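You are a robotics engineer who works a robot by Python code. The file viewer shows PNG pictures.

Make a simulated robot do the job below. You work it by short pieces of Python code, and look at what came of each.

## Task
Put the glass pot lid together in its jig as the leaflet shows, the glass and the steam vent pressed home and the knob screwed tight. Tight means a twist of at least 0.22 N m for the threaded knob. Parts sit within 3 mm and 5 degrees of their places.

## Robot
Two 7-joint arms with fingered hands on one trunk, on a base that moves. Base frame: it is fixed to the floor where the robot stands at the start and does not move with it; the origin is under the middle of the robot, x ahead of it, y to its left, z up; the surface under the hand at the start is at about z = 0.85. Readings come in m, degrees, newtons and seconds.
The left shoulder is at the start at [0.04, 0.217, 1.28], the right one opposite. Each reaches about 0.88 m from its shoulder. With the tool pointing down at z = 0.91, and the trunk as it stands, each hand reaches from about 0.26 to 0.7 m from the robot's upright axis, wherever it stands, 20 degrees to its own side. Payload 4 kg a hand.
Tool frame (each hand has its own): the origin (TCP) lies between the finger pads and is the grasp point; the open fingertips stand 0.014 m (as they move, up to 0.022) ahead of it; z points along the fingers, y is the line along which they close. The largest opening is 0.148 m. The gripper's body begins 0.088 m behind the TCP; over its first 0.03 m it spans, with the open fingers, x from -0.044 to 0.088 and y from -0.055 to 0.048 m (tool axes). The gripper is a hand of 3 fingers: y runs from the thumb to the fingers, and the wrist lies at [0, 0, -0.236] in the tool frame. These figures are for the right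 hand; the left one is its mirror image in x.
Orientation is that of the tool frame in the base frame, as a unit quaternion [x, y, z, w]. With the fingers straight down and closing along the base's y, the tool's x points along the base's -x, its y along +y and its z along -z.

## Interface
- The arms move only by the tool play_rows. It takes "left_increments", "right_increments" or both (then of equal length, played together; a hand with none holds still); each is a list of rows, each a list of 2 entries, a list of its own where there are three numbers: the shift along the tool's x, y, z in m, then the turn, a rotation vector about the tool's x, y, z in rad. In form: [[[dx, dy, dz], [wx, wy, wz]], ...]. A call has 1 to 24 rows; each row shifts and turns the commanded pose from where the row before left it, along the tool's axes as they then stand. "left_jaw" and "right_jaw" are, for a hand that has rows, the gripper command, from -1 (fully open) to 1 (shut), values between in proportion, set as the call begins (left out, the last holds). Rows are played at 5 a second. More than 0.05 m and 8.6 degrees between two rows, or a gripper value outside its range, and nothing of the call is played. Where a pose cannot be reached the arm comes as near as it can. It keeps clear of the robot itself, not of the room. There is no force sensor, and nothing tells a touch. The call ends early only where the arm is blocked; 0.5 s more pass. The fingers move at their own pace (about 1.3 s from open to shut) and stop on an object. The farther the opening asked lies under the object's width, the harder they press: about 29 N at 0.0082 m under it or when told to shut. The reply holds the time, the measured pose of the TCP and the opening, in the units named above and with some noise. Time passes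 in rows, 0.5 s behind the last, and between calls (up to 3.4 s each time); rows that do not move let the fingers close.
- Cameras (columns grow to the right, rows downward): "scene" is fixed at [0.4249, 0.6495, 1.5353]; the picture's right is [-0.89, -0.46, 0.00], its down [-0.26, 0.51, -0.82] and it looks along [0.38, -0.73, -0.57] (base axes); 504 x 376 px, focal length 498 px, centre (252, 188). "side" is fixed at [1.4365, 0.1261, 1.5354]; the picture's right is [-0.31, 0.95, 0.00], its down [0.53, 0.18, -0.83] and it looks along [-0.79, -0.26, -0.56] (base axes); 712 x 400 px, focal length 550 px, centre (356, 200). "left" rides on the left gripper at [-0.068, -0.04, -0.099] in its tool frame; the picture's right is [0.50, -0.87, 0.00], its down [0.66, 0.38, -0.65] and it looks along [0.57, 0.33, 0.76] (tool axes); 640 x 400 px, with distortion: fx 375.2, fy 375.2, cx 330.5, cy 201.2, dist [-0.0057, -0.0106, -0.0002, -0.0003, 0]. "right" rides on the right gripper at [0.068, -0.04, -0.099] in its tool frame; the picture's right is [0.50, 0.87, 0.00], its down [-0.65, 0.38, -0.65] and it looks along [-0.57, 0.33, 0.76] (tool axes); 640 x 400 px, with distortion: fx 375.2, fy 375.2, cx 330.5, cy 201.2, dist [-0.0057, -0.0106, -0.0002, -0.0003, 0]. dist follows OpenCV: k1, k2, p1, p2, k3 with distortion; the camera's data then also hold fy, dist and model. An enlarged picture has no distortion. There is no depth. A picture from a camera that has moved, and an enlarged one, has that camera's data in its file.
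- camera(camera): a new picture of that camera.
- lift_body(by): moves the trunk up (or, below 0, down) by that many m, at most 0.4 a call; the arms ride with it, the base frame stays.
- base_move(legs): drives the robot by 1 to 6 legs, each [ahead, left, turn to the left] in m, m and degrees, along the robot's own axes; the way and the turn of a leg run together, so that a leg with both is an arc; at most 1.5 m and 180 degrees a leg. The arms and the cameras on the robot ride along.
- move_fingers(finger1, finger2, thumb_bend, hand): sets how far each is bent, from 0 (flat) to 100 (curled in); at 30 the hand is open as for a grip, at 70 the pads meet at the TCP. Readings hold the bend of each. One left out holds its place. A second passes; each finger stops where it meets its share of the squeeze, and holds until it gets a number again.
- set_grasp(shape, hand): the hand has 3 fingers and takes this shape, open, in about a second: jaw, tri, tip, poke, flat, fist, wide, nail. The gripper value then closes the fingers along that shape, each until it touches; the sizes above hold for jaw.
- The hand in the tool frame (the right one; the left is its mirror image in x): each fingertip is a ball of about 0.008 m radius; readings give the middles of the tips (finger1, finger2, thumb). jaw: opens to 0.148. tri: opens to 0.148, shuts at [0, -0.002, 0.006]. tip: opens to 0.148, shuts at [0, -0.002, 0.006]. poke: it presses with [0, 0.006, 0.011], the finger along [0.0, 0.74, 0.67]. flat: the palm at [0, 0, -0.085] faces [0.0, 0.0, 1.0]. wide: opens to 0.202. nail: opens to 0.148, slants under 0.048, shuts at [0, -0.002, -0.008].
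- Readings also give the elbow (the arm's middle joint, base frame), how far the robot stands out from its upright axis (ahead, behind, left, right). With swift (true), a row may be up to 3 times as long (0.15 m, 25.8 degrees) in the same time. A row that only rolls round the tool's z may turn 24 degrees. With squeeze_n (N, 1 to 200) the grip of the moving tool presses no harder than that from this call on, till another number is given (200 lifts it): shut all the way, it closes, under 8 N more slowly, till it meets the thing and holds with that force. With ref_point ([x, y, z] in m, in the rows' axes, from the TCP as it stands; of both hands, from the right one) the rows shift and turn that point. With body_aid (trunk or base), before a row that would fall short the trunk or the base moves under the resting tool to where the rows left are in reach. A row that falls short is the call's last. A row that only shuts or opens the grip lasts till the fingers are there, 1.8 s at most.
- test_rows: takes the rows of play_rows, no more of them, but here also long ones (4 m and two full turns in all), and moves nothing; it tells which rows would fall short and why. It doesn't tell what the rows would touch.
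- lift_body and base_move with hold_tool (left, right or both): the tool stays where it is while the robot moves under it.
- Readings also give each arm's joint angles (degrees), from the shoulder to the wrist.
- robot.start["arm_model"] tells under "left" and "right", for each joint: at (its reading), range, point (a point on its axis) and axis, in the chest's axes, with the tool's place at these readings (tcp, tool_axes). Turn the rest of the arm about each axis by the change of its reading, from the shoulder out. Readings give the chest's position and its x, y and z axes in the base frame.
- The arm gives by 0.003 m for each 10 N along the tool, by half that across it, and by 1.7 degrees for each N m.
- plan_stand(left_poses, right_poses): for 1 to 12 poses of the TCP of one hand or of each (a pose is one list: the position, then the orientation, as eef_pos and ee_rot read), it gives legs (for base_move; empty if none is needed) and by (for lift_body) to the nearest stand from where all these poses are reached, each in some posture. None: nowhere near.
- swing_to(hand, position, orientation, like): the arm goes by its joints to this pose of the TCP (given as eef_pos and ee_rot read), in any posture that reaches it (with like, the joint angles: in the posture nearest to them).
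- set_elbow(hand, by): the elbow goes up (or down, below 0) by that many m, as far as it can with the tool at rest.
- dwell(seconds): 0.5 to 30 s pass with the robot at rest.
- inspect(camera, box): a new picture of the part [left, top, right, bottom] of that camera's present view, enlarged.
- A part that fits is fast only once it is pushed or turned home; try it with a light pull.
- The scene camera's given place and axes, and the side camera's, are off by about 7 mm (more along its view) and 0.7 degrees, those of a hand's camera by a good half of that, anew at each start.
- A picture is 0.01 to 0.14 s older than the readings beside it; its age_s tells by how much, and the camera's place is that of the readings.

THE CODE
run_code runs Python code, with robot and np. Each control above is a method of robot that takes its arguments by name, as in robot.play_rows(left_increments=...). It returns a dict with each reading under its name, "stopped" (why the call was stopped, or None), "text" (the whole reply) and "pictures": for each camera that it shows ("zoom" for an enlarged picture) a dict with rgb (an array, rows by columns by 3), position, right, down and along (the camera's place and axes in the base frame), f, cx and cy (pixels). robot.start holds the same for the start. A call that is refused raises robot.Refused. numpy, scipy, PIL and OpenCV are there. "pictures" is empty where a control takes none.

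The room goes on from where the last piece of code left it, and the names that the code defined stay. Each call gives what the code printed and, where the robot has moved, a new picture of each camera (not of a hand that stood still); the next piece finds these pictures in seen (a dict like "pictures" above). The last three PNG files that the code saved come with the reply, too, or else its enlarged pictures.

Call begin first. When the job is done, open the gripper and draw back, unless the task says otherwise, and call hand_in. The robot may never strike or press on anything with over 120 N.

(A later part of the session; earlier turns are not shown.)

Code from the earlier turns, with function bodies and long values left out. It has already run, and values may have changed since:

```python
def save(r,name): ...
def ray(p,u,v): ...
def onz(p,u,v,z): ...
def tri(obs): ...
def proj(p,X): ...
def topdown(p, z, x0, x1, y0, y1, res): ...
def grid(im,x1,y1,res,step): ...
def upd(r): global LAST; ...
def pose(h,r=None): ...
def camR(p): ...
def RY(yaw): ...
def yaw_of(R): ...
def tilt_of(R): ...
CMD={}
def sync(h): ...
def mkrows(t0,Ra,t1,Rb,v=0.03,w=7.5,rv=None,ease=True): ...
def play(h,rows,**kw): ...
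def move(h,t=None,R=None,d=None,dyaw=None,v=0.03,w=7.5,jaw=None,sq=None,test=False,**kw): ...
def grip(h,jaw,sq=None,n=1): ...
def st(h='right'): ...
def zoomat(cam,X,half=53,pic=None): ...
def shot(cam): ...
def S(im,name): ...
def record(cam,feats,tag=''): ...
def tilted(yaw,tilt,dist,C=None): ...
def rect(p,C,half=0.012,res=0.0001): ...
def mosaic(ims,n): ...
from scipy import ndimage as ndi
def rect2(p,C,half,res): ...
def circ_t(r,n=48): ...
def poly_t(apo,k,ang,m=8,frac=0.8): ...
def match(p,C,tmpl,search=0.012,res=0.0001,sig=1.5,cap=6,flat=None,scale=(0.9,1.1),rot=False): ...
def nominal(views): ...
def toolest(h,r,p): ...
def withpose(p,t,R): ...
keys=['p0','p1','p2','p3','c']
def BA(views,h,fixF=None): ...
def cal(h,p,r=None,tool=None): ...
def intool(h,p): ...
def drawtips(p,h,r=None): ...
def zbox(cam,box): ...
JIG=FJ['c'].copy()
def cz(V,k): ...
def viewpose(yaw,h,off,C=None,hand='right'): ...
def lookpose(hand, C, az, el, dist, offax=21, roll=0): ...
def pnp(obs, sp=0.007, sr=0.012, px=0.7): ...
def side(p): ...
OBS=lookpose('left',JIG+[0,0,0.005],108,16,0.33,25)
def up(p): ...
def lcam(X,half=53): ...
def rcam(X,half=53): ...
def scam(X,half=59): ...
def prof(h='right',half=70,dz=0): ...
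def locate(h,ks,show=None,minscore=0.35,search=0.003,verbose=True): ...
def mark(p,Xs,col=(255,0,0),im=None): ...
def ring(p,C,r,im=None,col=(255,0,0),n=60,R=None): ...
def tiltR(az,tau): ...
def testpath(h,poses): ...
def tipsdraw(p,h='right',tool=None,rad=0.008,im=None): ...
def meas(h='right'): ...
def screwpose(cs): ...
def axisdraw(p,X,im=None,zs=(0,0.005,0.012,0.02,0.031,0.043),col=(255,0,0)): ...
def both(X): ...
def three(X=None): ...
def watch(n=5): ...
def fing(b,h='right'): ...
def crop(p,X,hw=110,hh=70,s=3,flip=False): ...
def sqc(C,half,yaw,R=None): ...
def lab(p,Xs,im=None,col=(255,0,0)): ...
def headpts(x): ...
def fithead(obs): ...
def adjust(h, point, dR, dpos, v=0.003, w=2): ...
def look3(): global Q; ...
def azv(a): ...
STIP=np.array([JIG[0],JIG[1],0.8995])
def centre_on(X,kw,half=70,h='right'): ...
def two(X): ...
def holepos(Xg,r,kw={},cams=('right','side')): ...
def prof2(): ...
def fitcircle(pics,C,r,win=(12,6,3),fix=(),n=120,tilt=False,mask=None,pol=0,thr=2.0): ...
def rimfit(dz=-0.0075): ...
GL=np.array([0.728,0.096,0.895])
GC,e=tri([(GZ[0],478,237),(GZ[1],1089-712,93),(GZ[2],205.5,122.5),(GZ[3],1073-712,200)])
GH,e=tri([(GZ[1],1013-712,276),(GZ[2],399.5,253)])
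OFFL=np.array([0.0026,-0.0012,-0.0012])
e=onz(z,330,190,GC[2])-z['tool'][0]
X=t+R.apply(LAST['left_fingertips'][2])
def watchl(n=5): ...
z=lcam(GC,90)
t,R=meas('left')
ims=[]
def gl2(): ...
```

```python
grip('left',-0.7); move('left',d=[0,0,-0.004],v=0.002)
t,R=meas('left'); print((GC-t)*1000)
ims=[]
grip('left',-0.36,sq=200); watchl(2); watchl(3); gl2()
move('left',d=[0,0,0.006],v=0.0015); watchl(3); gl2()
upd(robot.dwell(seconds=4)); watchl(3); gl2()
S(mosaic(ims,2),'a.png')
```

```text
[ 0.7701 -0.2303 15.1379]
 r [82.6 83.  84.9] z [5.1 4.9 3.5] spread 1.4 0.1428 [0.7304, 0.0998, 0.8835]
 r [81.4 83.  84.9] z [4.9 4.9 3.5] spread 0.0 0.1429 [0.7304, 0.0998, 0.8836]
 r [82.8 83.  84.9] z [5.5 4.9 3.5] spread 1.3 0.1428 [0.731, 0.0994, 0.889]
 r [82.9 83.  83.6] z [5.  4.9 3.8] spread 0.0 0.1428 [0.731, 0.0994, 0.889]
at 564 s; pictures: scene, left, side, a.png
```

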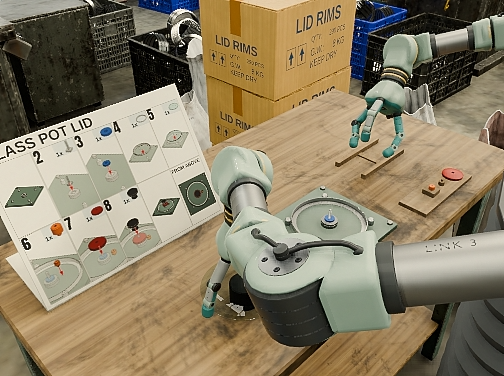

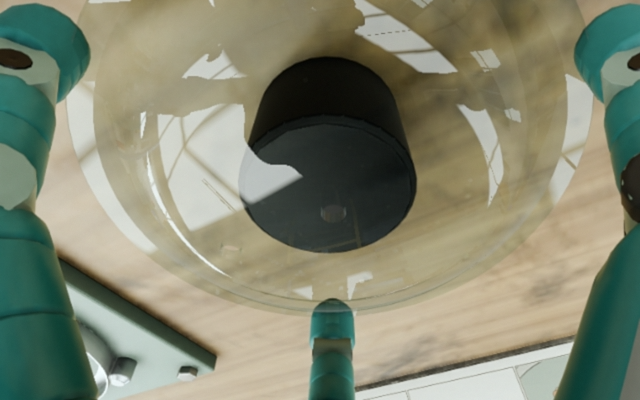

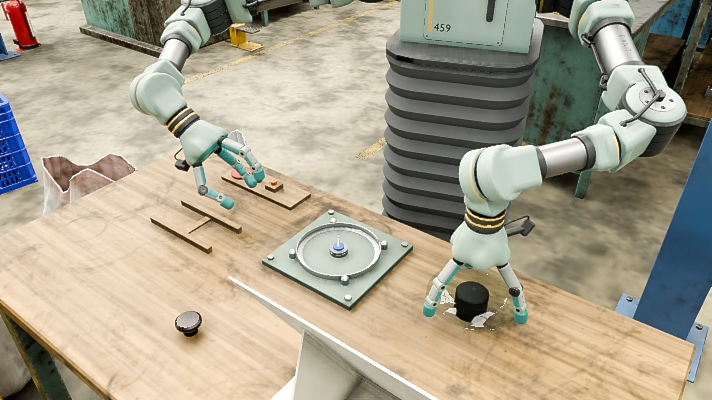

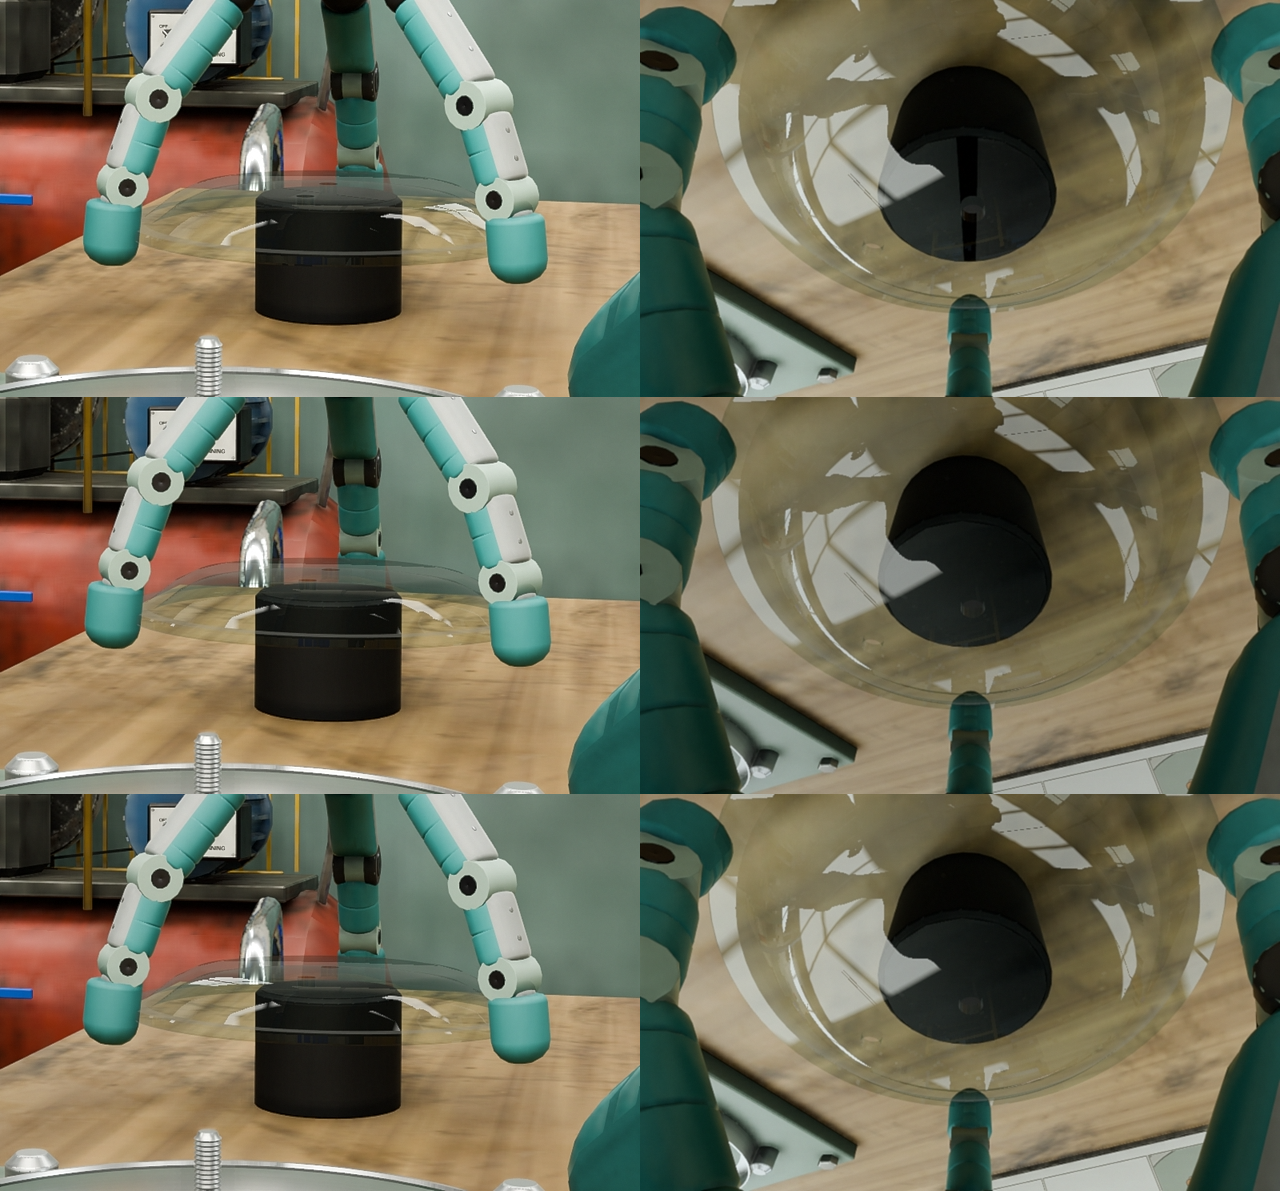

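```python
move('left',d=[0,0,0.034],v=0.006)
tg=np.array([JIG[0],JIG[1],0.923])+OFFL
tx=move('left',tg,test=True); print(tx)
if tx.startswith('every'):
    move('left',tg,v=0.012)
    move('left',d=[0,0,-0.021],v=0.004)
t,R=meas('left'); st('left'); print((t-JIG)*1000,LAST['left_fingertips'])
Xg=t+[0,0,0.0145]
Lz=lcam(STIP+[0,0,0.006],70); Sd=scam(STIP+[0,0,0.006]); Rz=rcam(STIP+[0,0,0.003])
S(axisdraw(Lz,STIP,zs=(0,Xg[2]-STIP[2])),'a.png'); S(axisdraw(Sd,STIP,zs=(0,Xg[2]-STIP[2])),'b.png'); S(up(axisdraw(Rz,STIP,zs=(0,Xg[2]-STIP[2]))),'c.png')
```

```text
every row is in reach
left fingertips at the last pose, as now bent (base frame): [[0.585, -0.181, 0.918], [0.723, -0.224, 0.918], [0.692, -0.084, 0.919]]
left pos [ 0.6678 -0.1657  0.9021] yaw 162.1 tilt [-0.11  0.02] meas-cmd mm [-0.6 -0.1  1.3] rot [0.02 0.11 0.05] open 0.1428 J [71.1, -11.9, -87.9, 60.4, -141.8, 103.8, 112.1] clk 576.2
[ 1.5279 -1.4223 27.861 ] [[-0.0721, 0.0409, 0.005], [0.0724, 0.0406, 0.0049], [-0.001, -0.0836, 0.0038]]
at 576 s; pictures: scene, left, side, a.png, b.png, c.png
```

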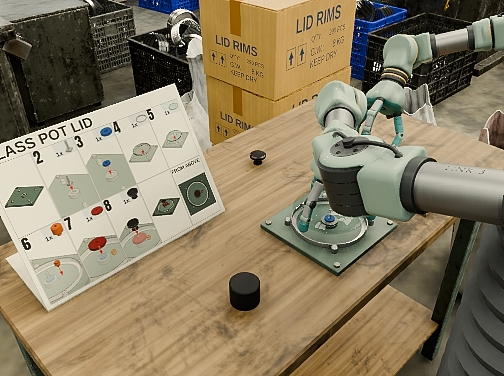

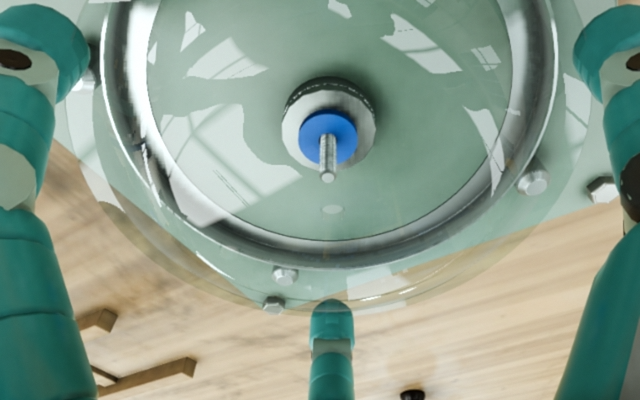

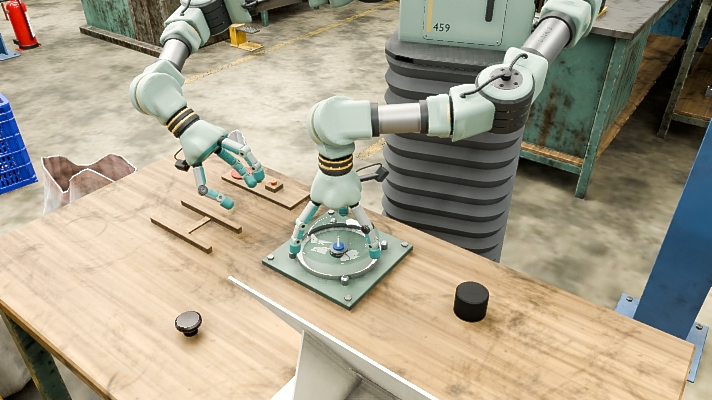

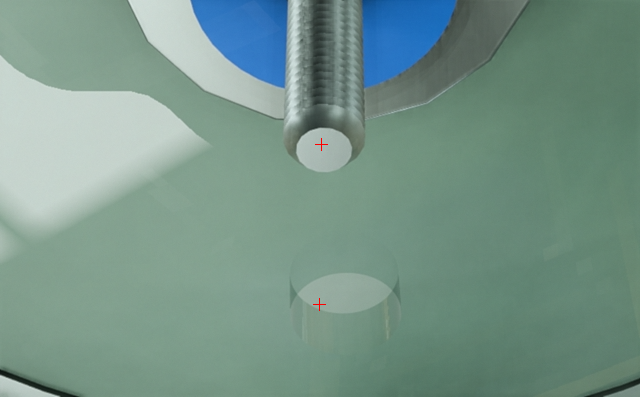

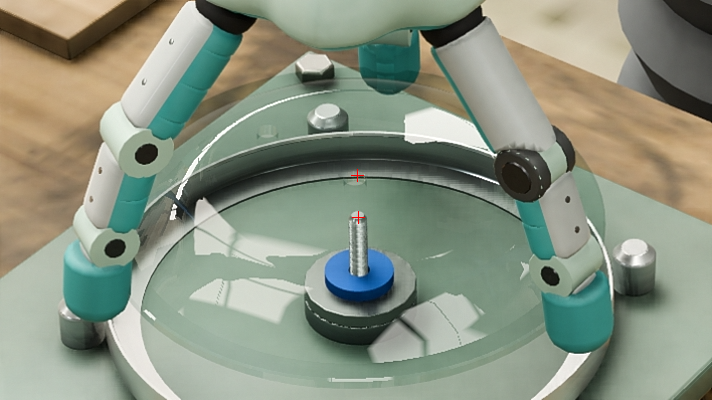

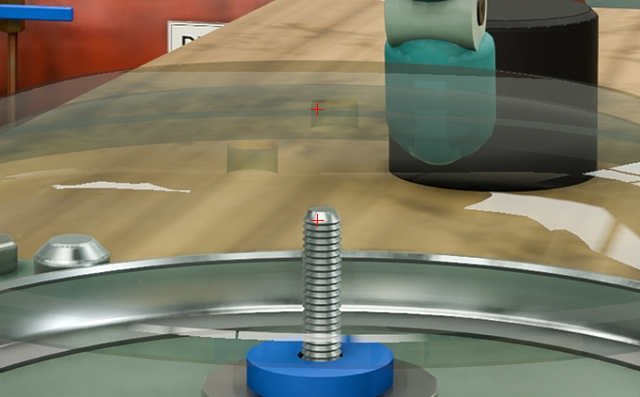

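```python
move('left',d=[-0.00195,0.0001,-0.0105],v=0.003)
def glook():
    global t,R
    t,R=meas('left'); st('left')
    Xg=t+[0,0,0.0145]
    Lz=lcam(STIP+[0,0,0.003],53); Sd=scam(STIP+[0,0,0.003]); Rz=rcam(STIP+[0,0,0.0])
    S(axisdraw(Lz,STIP,zs=(0,Xg[2]-STIP[2])),'a.png'); S(crop(Sd,STIP,110,70,3),'b.png'); S(crop(Rz,STIP,160,100,2,flip=True),'c.png')
glook()
```

```text
left pos [ 0.6648 -0.1644  0.8917] yaw 162.1 tilt [-0.11  0.02] meas-cmd mm [-1.7  1.1  1.4] rot [0.02 0.11 0.05] open 0.1428 J [69.9, -11.8, -88.2, 60.3, -142.3, 102.8, 112.6] clk 578.6
at 579 s; pictures: scene, left, side, a.png, b.png, c.png
```

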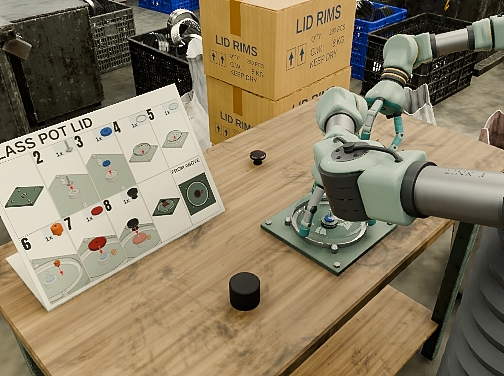

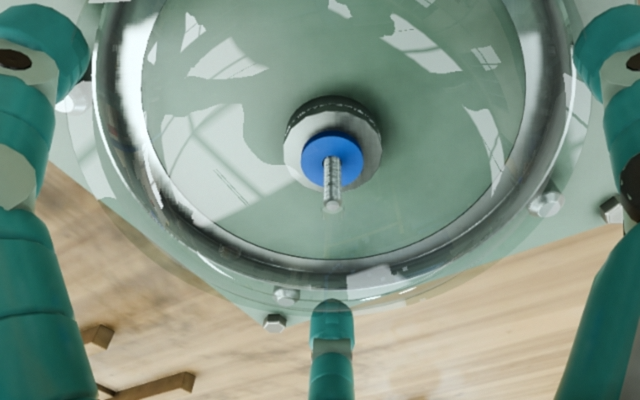

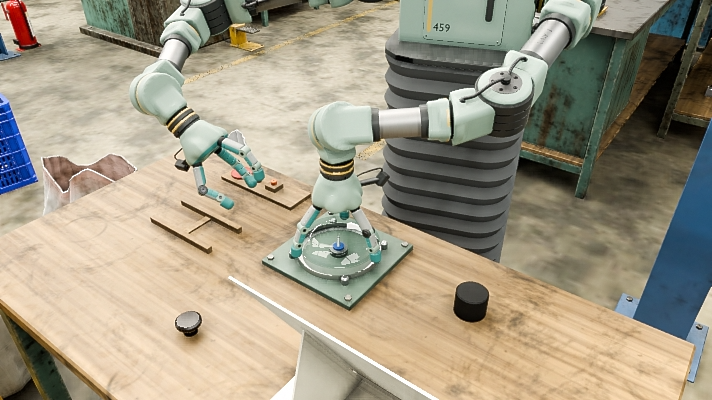

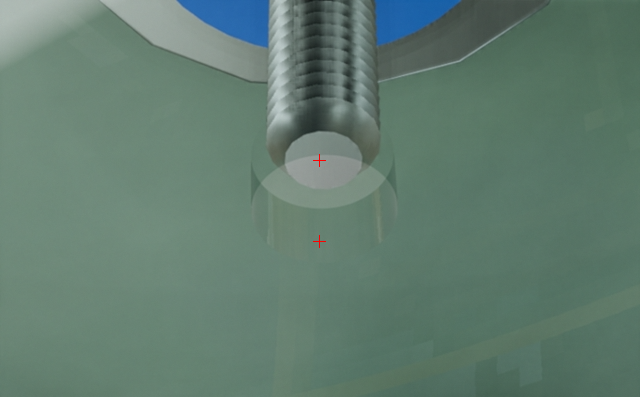

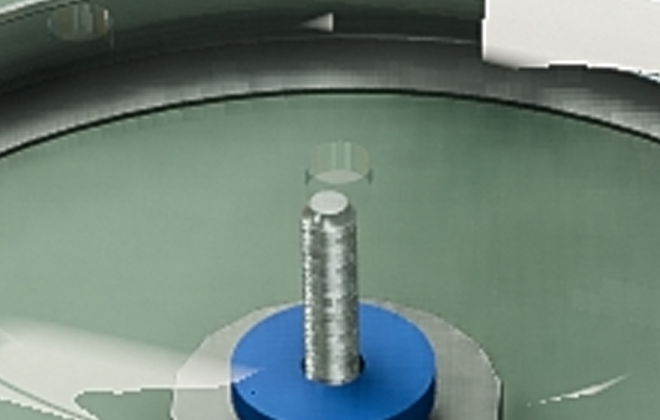

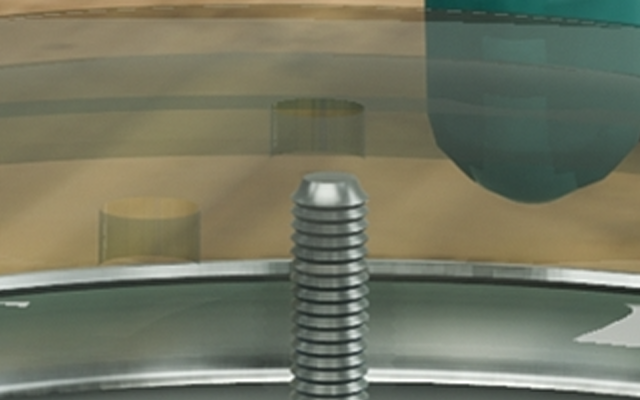

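```python
move('left',d=[0.0008,-0.0008,-0.0008],v=0.003)
glook()
```

```text
left pos [ 0.6654 -0.1656  0.8915] yaw 162.1 tilt [-0.11  0.02] meas-cmd mm [-1.9  0.7  2. ] rot [0.02 0.11 0.05] open 0.1428 J [69.9, -12.2, -88.2, 59.6, -142.2, 102.7, 112.4] clk 580.0
at 580 s; pictures: scene, side, a.png, b.png, c.png
```

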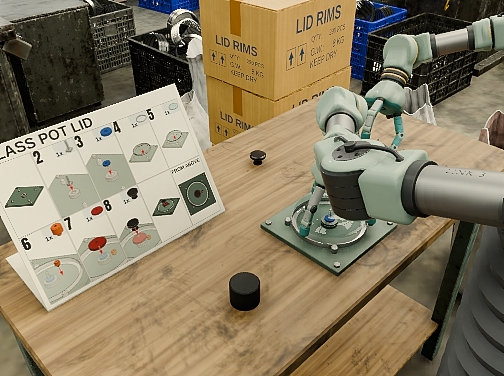

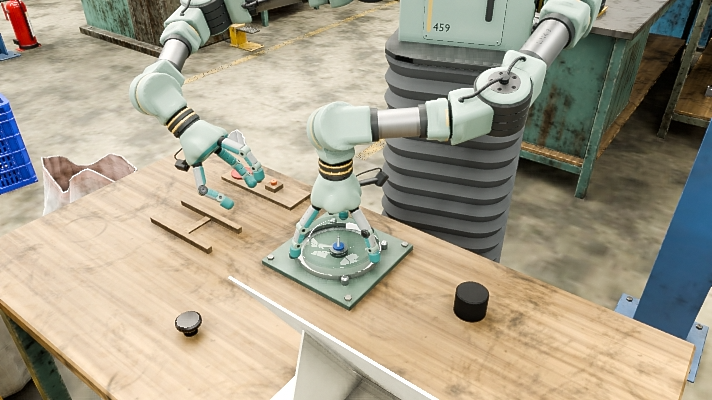

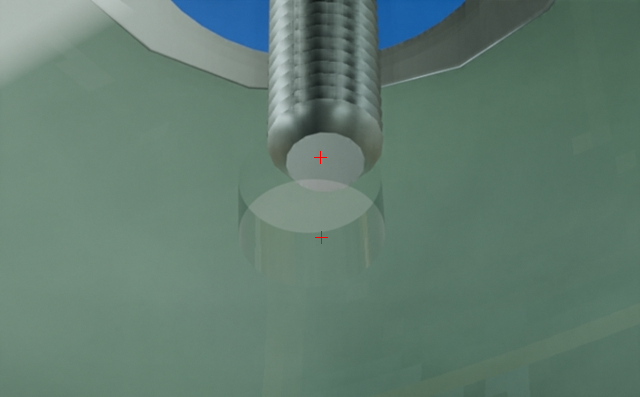

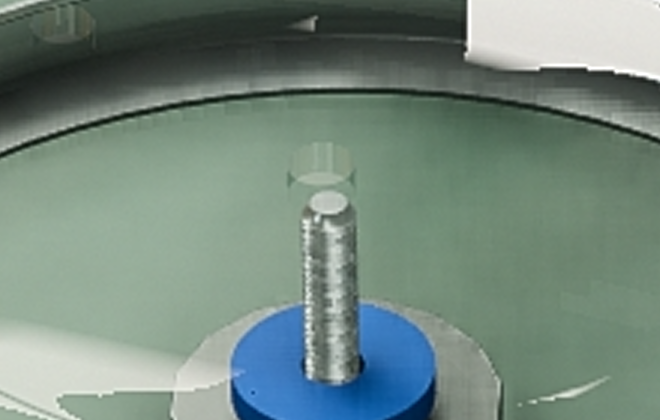

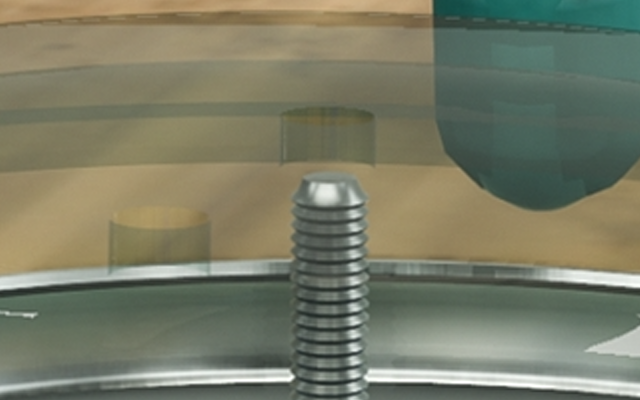

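```python
move('left',d=[0.0001,0.0004,-0.0055],v=0.0008)
glook()
S(up(rcam(JIG+[0,0,0.008],130)),'a.png')
```

```text
left pos [ 0.6654 -0.1642  0.8871] yaw 162.1 tilt [-0.11  0.02] meas-cmd mm [-2.   1.7  3.1] rot [0.02 0.11 0.05] open 0.1434 J [69.4, -12.2, -88.3, 59.1, -142.3, 102.1, 112.3] clk 582.9
at 583 s; pictures: scene, left, side, b.png, c.png, a.png
```

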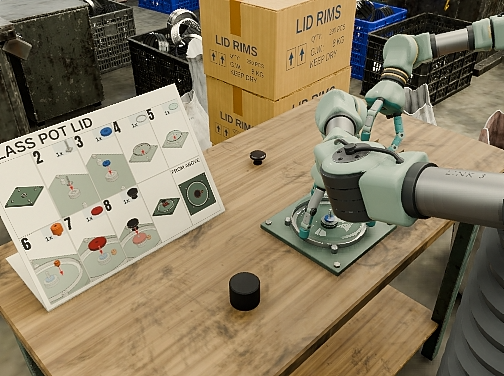

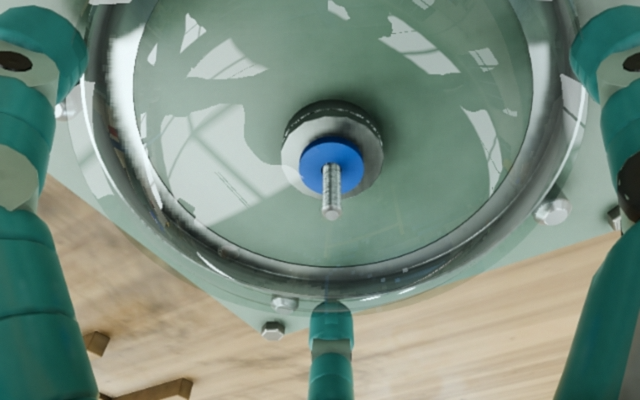

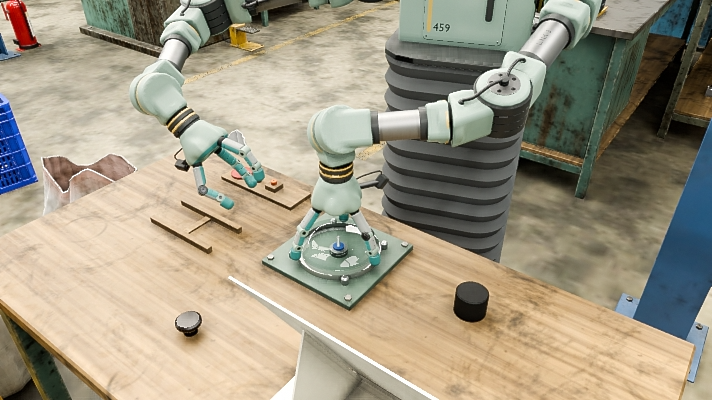

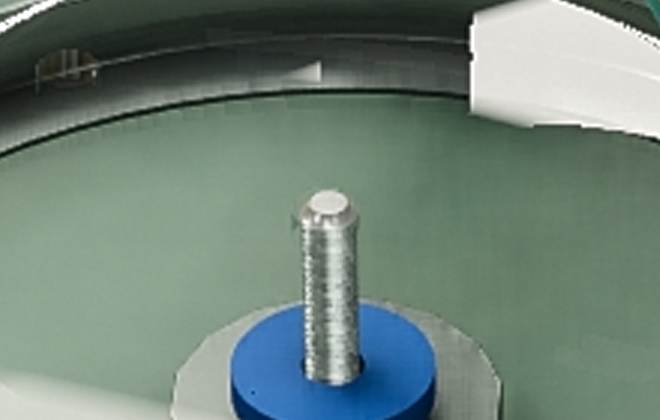

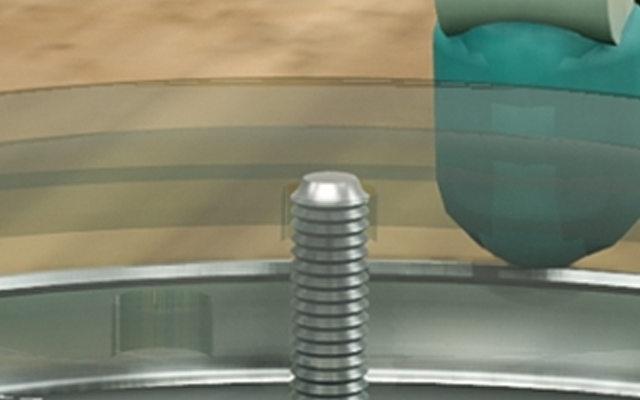

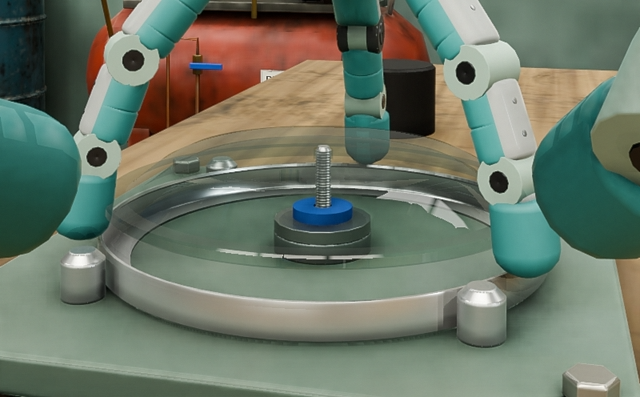

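```python
move('left',d=[0,0,-0.001],v=0.001)
ims=[]
def gz():
    ims.append(up(rcam(JIG+[0,0,0.008],130)))
grip('left',-0.48); watchl(1); gz()
upd(robot.dwell(seconds=3)); watchl(1); gz()
S(mosaic(ims,2),'a.png'); S(crop(rcam(STIP-[0,0,0.008]),STIP-[0,0,0.008],160,100,2,flip=True),'b.png')
```

```text
r [76.3 76.  76.4] z [6.9 6.8 7.4] spread 0.0 0.1452 [0.6651, -0.1653, 0.8878]
 r [80.8 81.5 80.5] z [5.6 6.3 7.5] spread 0.0 0.1464 [0.6648, -0.1648, 0.8865]
at 589 s; pictures: scene, side, a.png, b.png
```

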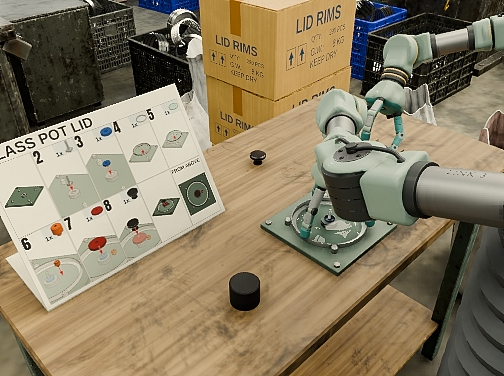

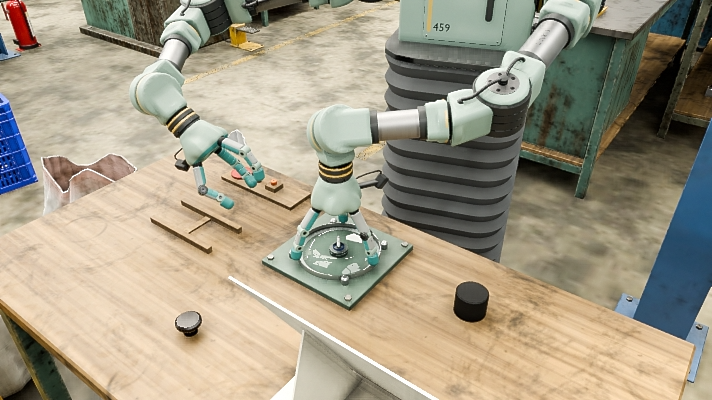

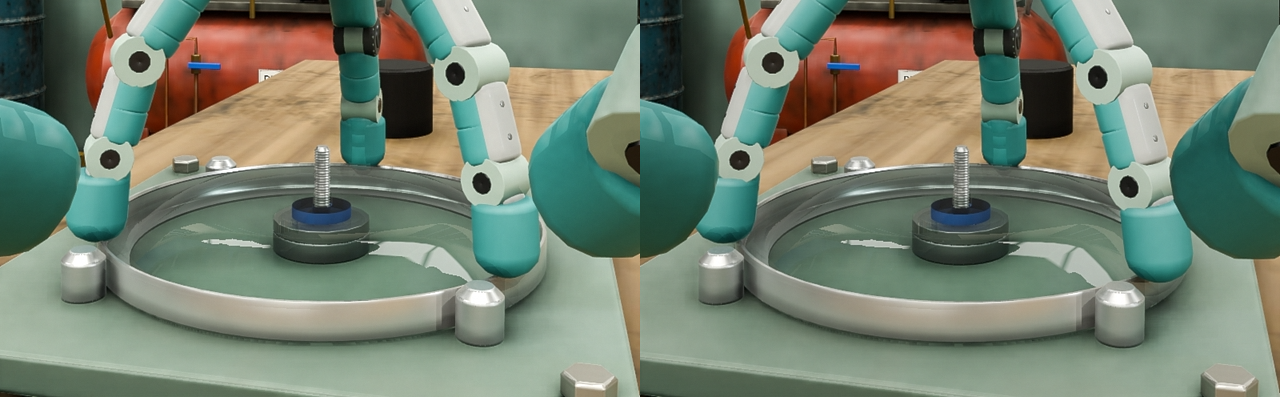

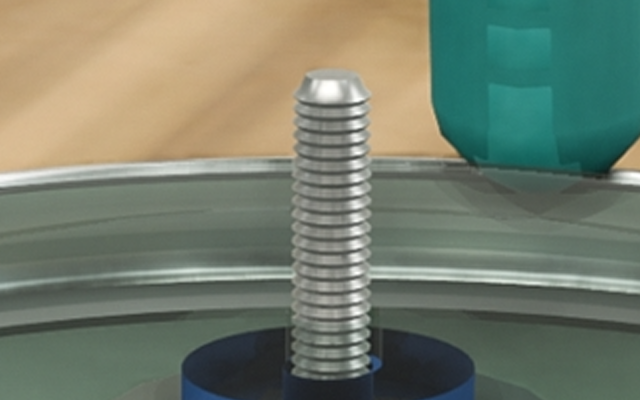

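```python
move('left',d=[0,0,0.006],v=0.002)
move('left',d=[0,0,0.035],v=0.008,jaw=-0.7)
t,R=meas('left')
Rz=rcam(JIG+[0,0,0.008]); S(crop(Rz,JIG+[0,0,0.008],160,100,3,flip=True),'a.png')
Lz=lcam(JIG+[0,0,0.008],110); S(Lz,'b.png'); S(scam(JIG,60),'c.png')
```

```text
at 593 s; pictures: scene, left, side, a.png, b.png, c.png
```

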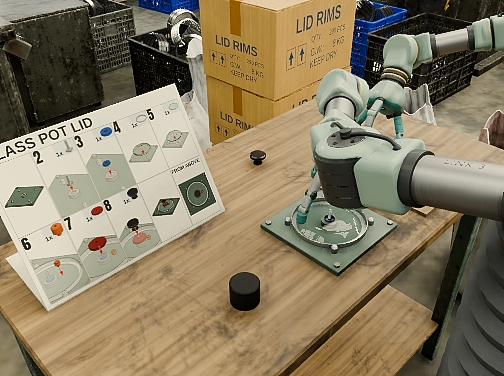

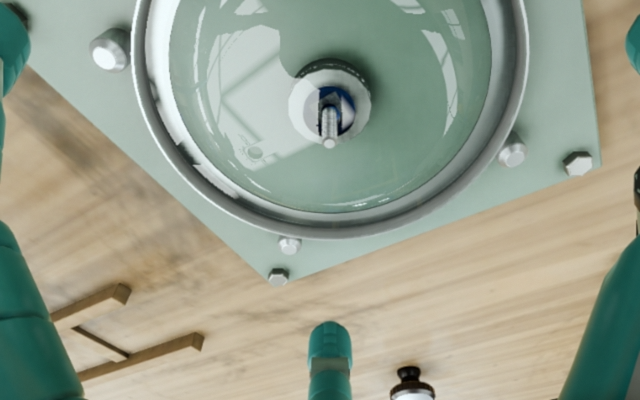

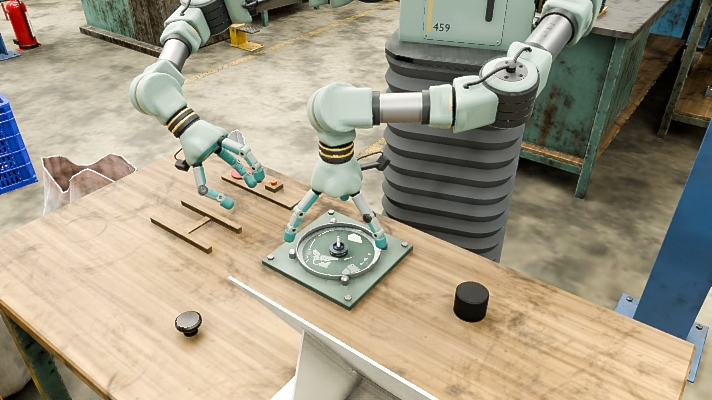

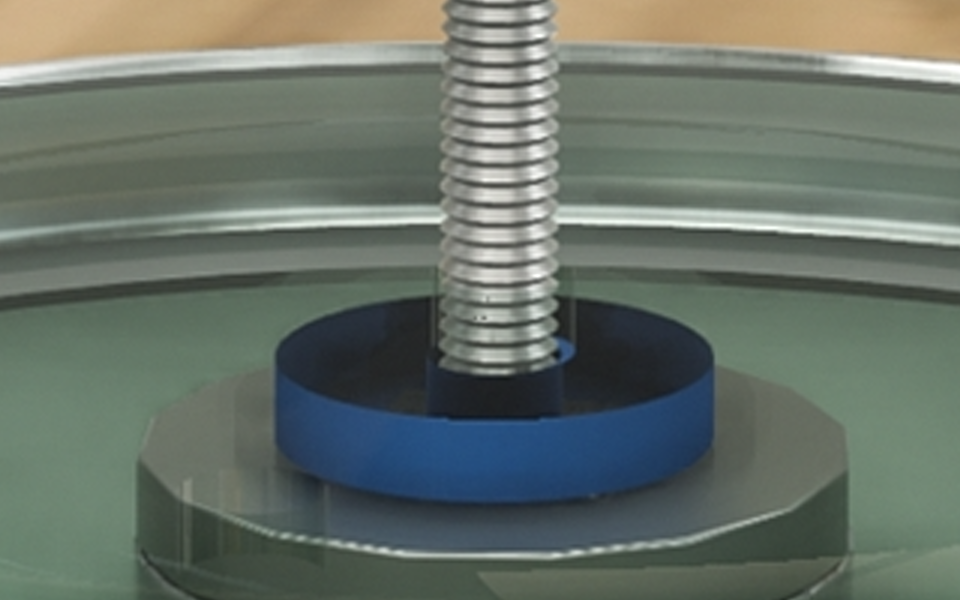

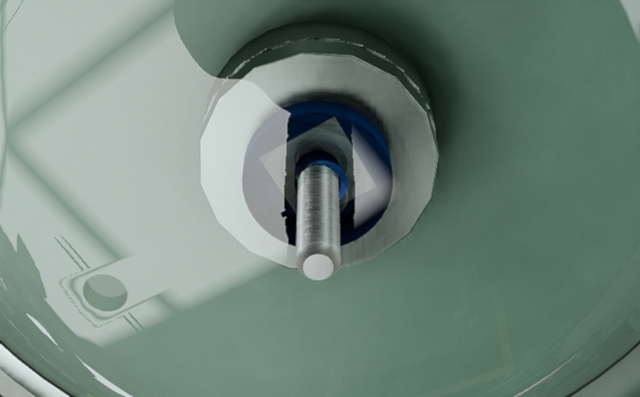

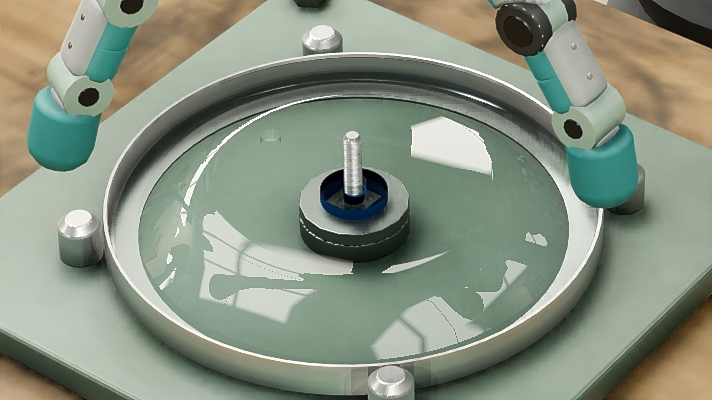

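```python
def ventpos(Xg,show=None):
    obs=[];vis=[]
    for cam in ('left','side'):
        p=lcam(Xg) if cam=='left' else scam(Xg)
        vis.append(crop(p,Xg,80,60,3)['rgb'] if cam=='left' else crop(p,Xg,40,30,6)['rgb'])
    return vis
upd(robot.set_grasp(shape='jaw',hand='left')); grip('left',0.2,sq=200)
t,R=meas('left')
move('left',d=[JIG[0]-t[0],JIG[1]-t[1],0.903-t[2]],v=0.005)
t,R=meas('left'); print(t,LAST['left_fingertips'])
base=np.array(LAST['left_eef_pos'])-CMD['left'][0]; print(base*1000)
ims=[]
def press(h,steps,dz,base,maxN=40,pic=None):
    for i in range(steps):
        move(h,d=[0,0,-dz],v=0.001)
        df=(np.array(LAST[h+'_eef_pos'])-CMD[h][0]-base)*1000
        print(i,'z',LAST[h+'_eef_pos'][2],'give mm',df.round(1),'~N',round(df[2]/0.3),'tips z',[f[2] for f in LAST[h+'_fingertips']],'r',[round(float(np.hypot(f[0],f[1])),4) for f in LAST[h+'_fingertips']])
        if pic is not None: pic(i)
        if df[2]/0.3>maxN: break
def pc(i):
    if i%3==0: ims.append(up(rcam(JIG+[0,0,0.008],90)))
press('left',10,0.002,base,36,pc)
upd(robot.dwell(seconds=1.5)); ims.append(up(rcam(JIG+[0,0,0.008],90)))
S(mosaic(ims,2),'a.png')
```

```text
[ 0.6649 -0.1647  0.9027] [[-0.0322, 0.0198, 0.0058], [0.0317, 0.0193, 0.006], [-0.0005, -0.0362, 0.0062]]
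[-2.6184  0.7838  1.1242]
0 z 0.9019 give mm [ 2.  -1.2  0.2] ~N 1 tips z [0.0058, 0.006, 0.0062] r [0.0378, 0.0371, 0.0362]
1 z 0.8999 give mm [ 1.3 -1.1  0.2] ~N 1 tips z [0.0058, 0.006, 0.0062] r [0.0378, 0.0371, 0.0362]
2 z 0.897 give mm [ 0.8 -1.1 -0.7] ~N -2 tips z [0.0058, 0.006, 0.0062] r [0.0378, 0.0371, 0.0362]
3 z 0.8963 give mm [-0.1 -1.2  0.6] ~N 2 tips z [0.0058, 0.006, 0.0062] r [0.0378, 0.0371, 0.0362]
4 z 0.8965 give mm [ 0.2 -1.6  2.8] ~N 9 tips z [0.0058, 0.006, 0.0066] r [0.0378, 0.0371, 0.0386]
5 z 0.8977 give mm [ 0.8 -1.5  6. ] ~N 20 tips z [0.0058, 0.006, 0.0066] r [0.0378, 0.0371, 0.0386]
6 z 0.8974 give mm [ 0.9 -1.4  7.7] ~N 26 tips z [0.0052, 0.006, 0.0059] r [0.0384, 0.0371, 0.0369]
7 z 0.8978 give mm [ 0.6 -1.7 10.1] ~N 34 tips z [0.0058, 0.0064, 0.0061] r [0.037, 0.0375, 0.0373]
8 z 0.8974 give mm [ 0.5 -1.7 11.7] ~N 39 tips z [0.0058, 0.0064, 0.0061] r [0.037, 0.0375, 0.0373]
at 612 s; pictures: scene, left, side, a.png
```

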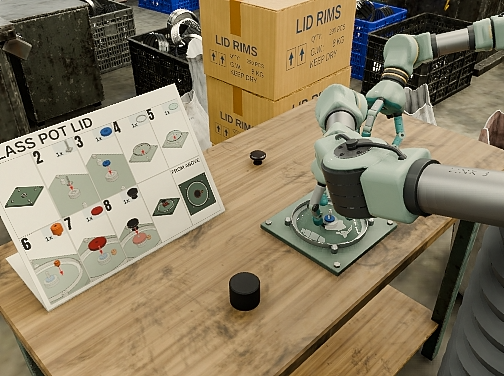

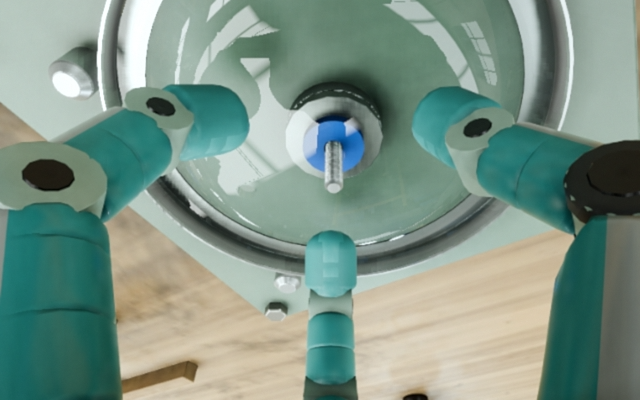

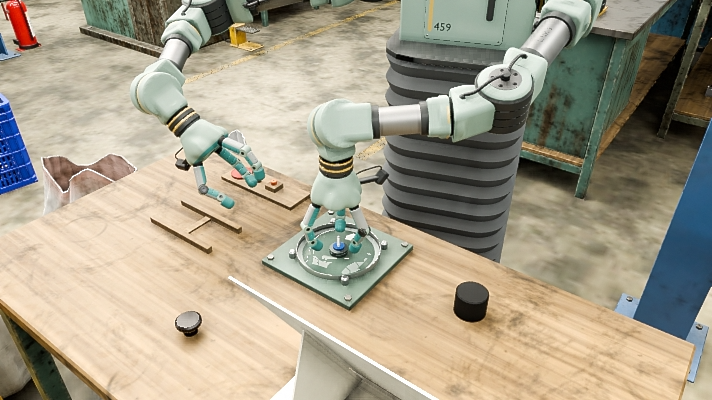

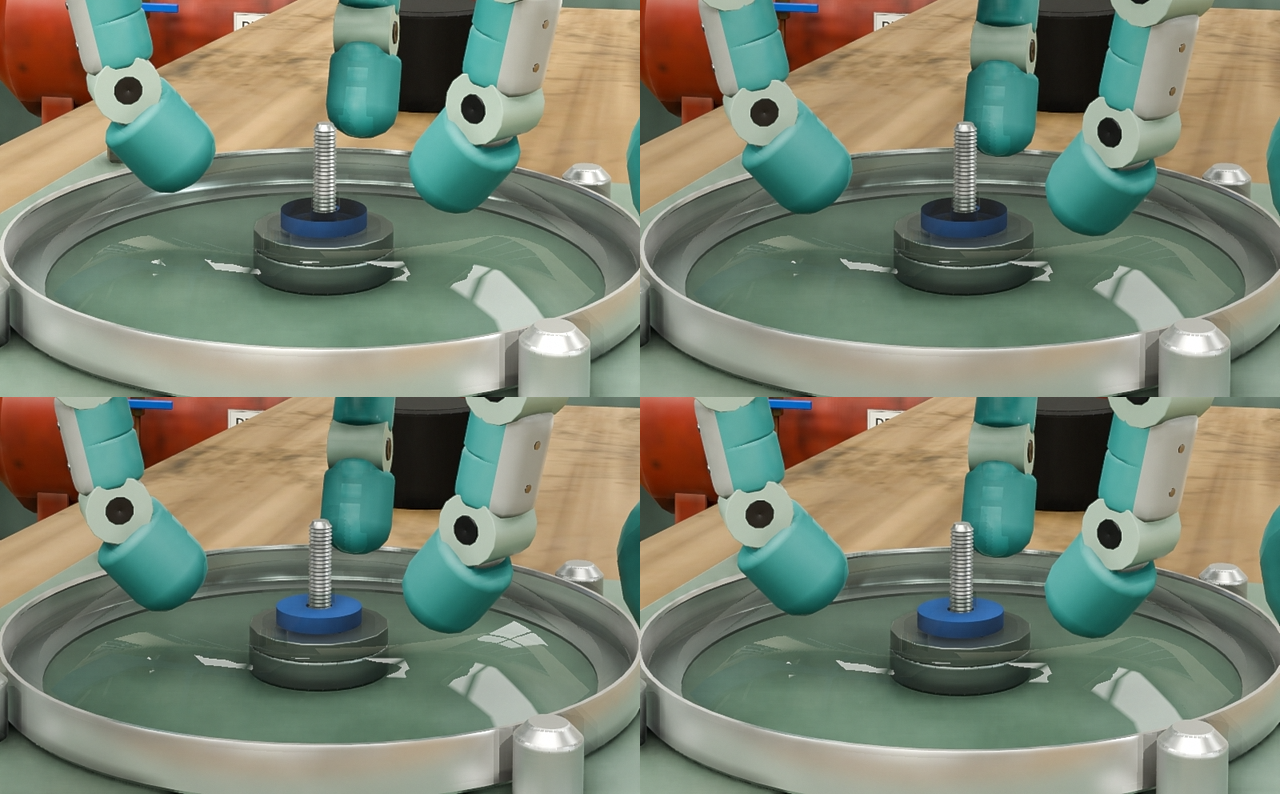

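```python
move('left',d=[0,0,0.016],v=0.003)
move('left',d=[0,0,0.04],v=0.008,jaw=-0.5)
tool=locate('left',keys[:4])
Rz=rcam(JIG+[0,0,0.008]); S(crop(Rz,JIG+[0,0,0.008],160,100,3,flip=True),'a.png')
pf=cal('left',shot('left'),tool=tool); VH=JIG+azv(251.9)*0.037+[0,0,0.008]
Lz=cal('left',zoomat('left',VH,pic=pf),tool=tool); S(mark(Lz,VH),'b.png'); S(up(rcam(JIG+[0,0,0.0],110)),'c.png')
p=cal('left',zbox('left',[0,0,640,400]),tool=tool); s=scam(JIG,75)
x=fitcircle([p,s],[JIG[0],JIG[1],0.8638],0.0695,win=(6,4,2),fix=(3,),tilt=True); print('rim-jig',(x[:3]-JIG)*1000)
```

```text
left located [ 0.6655 -0.1659  0.9424] yaw 162.23 tilt [-0.04  0.13] vs reading mm [-0.16  0.22  0.56] [('p0', np.float64(0.46)), ('p2', np.float64(0.52)), ('p3', np.float64(0.44))] res px 2.0
circle [ 0.666  -0.1646  0.8636  0.0695] tilt [ 0.  -0.3] n 189 med res 0.25
rim-jig [  0.2404  -0.2622 -10.1116]
at 616 s; pictures: scene, left, side, a.png, b.png, c.png
```

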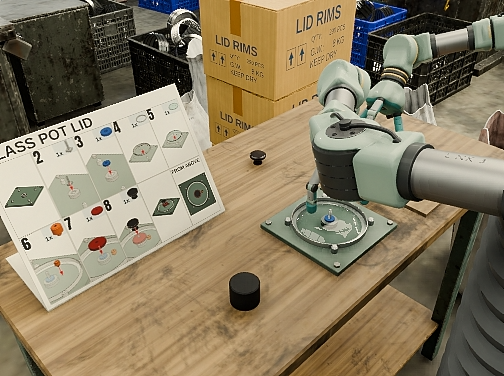

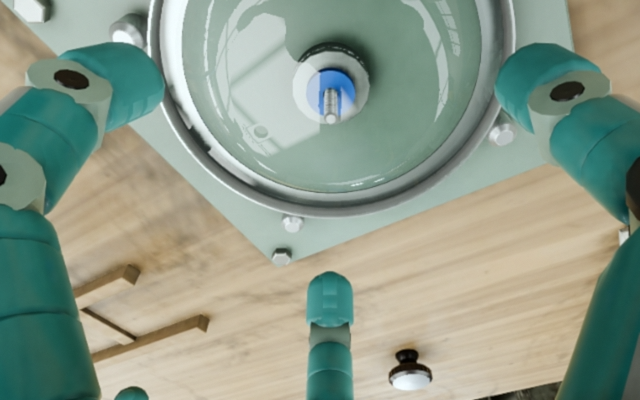

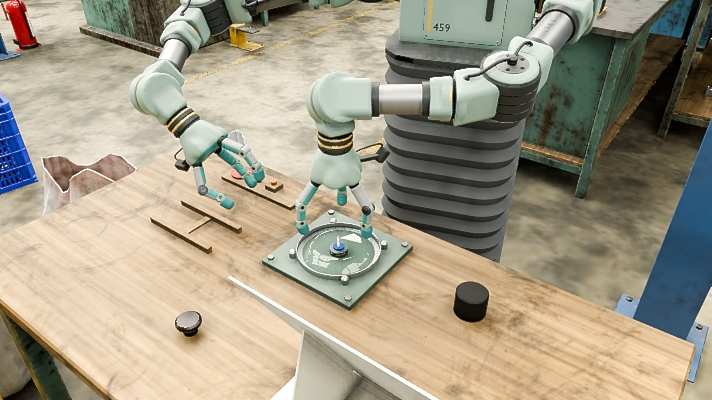

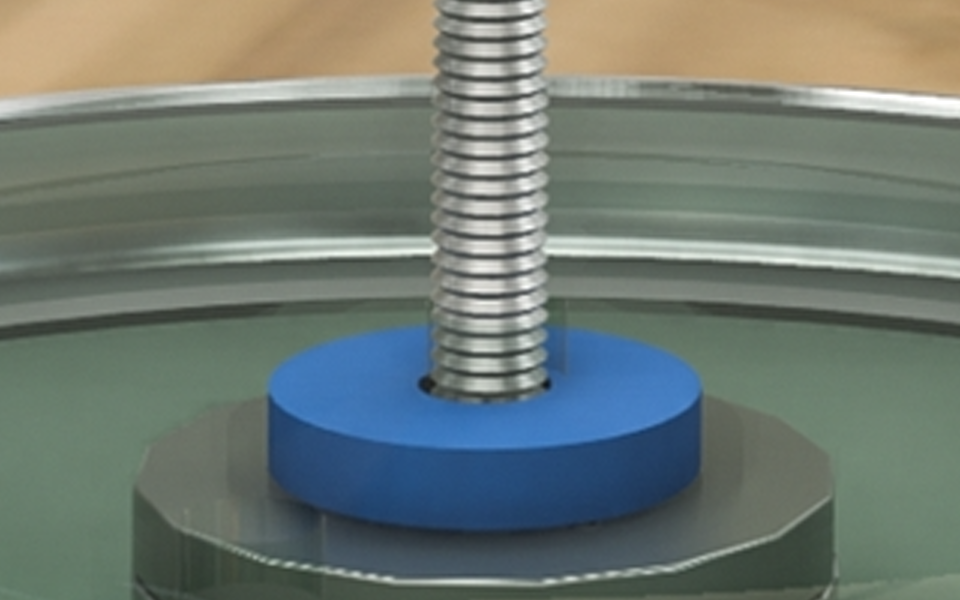

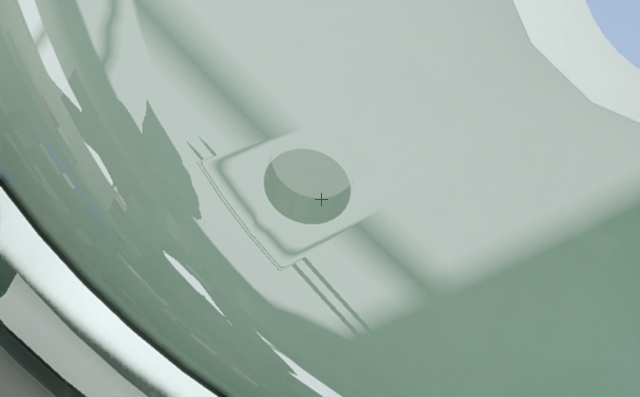

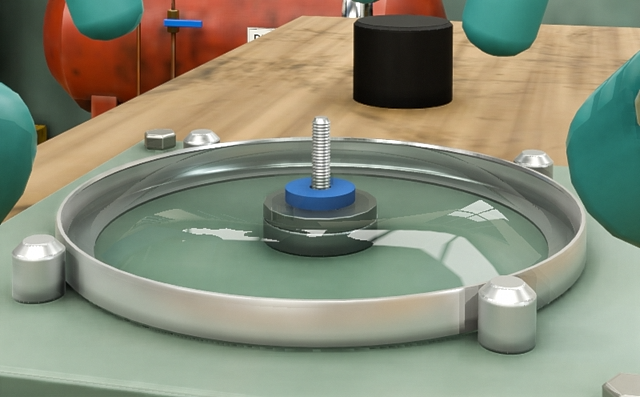

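```python
obsH=[(Lz,307.5,186.5)]
move('left',[0.62,-0.03,1.0],RY(155),v=0.02,jaw=0.0)
move('left',*OBS,v=0.02,w=5)
move('right',[0.66,-0.30,0.99],RY(45),v=0.02,w=5)
grip('right',-1)
HV=[]
for yaw,h,off in [(50,0.07,0.03),(-15,0.07,0.03),(130,0.07,0.03)]:
    t,R=viewpose(yaw,h,off,VH); move('right',t,R)
    tool=locate('right',keys[:4]); pf=cal('right',shot('right'),tool=tool)
    HV.append(cal('right',zoomat('right',VH,pic=pf),tool=tool))
def enh(im,k=3):
    f=im.astype(np.float32); b=ndi.gaussian_filter(f,(12,12,0)); return np.clip(b+(f-b)*k,0,255).astype(np.uint8)
S(mosaic([mark(z,VH,im=enh(z['rgb'])) for z in HV]+[up(enh(lcam(VH)['rgb']))],2),'a.png')
```

```text
right located [ 0.6454 -0.2275  0.9533] yaw 50.16 tilt [-0.28 -0.29] vs reading mm [ 0.36 -0.53  0.37] [('p0', np.float64(0.7)), ('p1', np.float64(0.6)), ('p2', np.float64(0.66)), ('p3', np.float64(0.75))] res px 0.8
right located [ 0.6219 -0.2052  0.9531] yaw -14.73 tilt [-0.25  0.07] vs reading mm [ 0.17 -0.4  -0.11] [('p0', np.float64(0.66)), ('p1', np.float64(0.76)), ('p2', np.float64(0.62)), ('p3', np.float64(0.5))] res px 0.7
right located [ 0.6791 -0.2081  0.9528] yaw 130.12 tilt [-0.33 -0.08] vs reading mm [ 0.52  0.35 -0.47] [('p0', np.float64(0.59)), ('p1', np.float64(0.65)), ('p2', np.float64(0.76)), ('p3', np.float64(0.6))] res px 1.0
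at 638 s; pictures: scene, right, left, side, a.png
```

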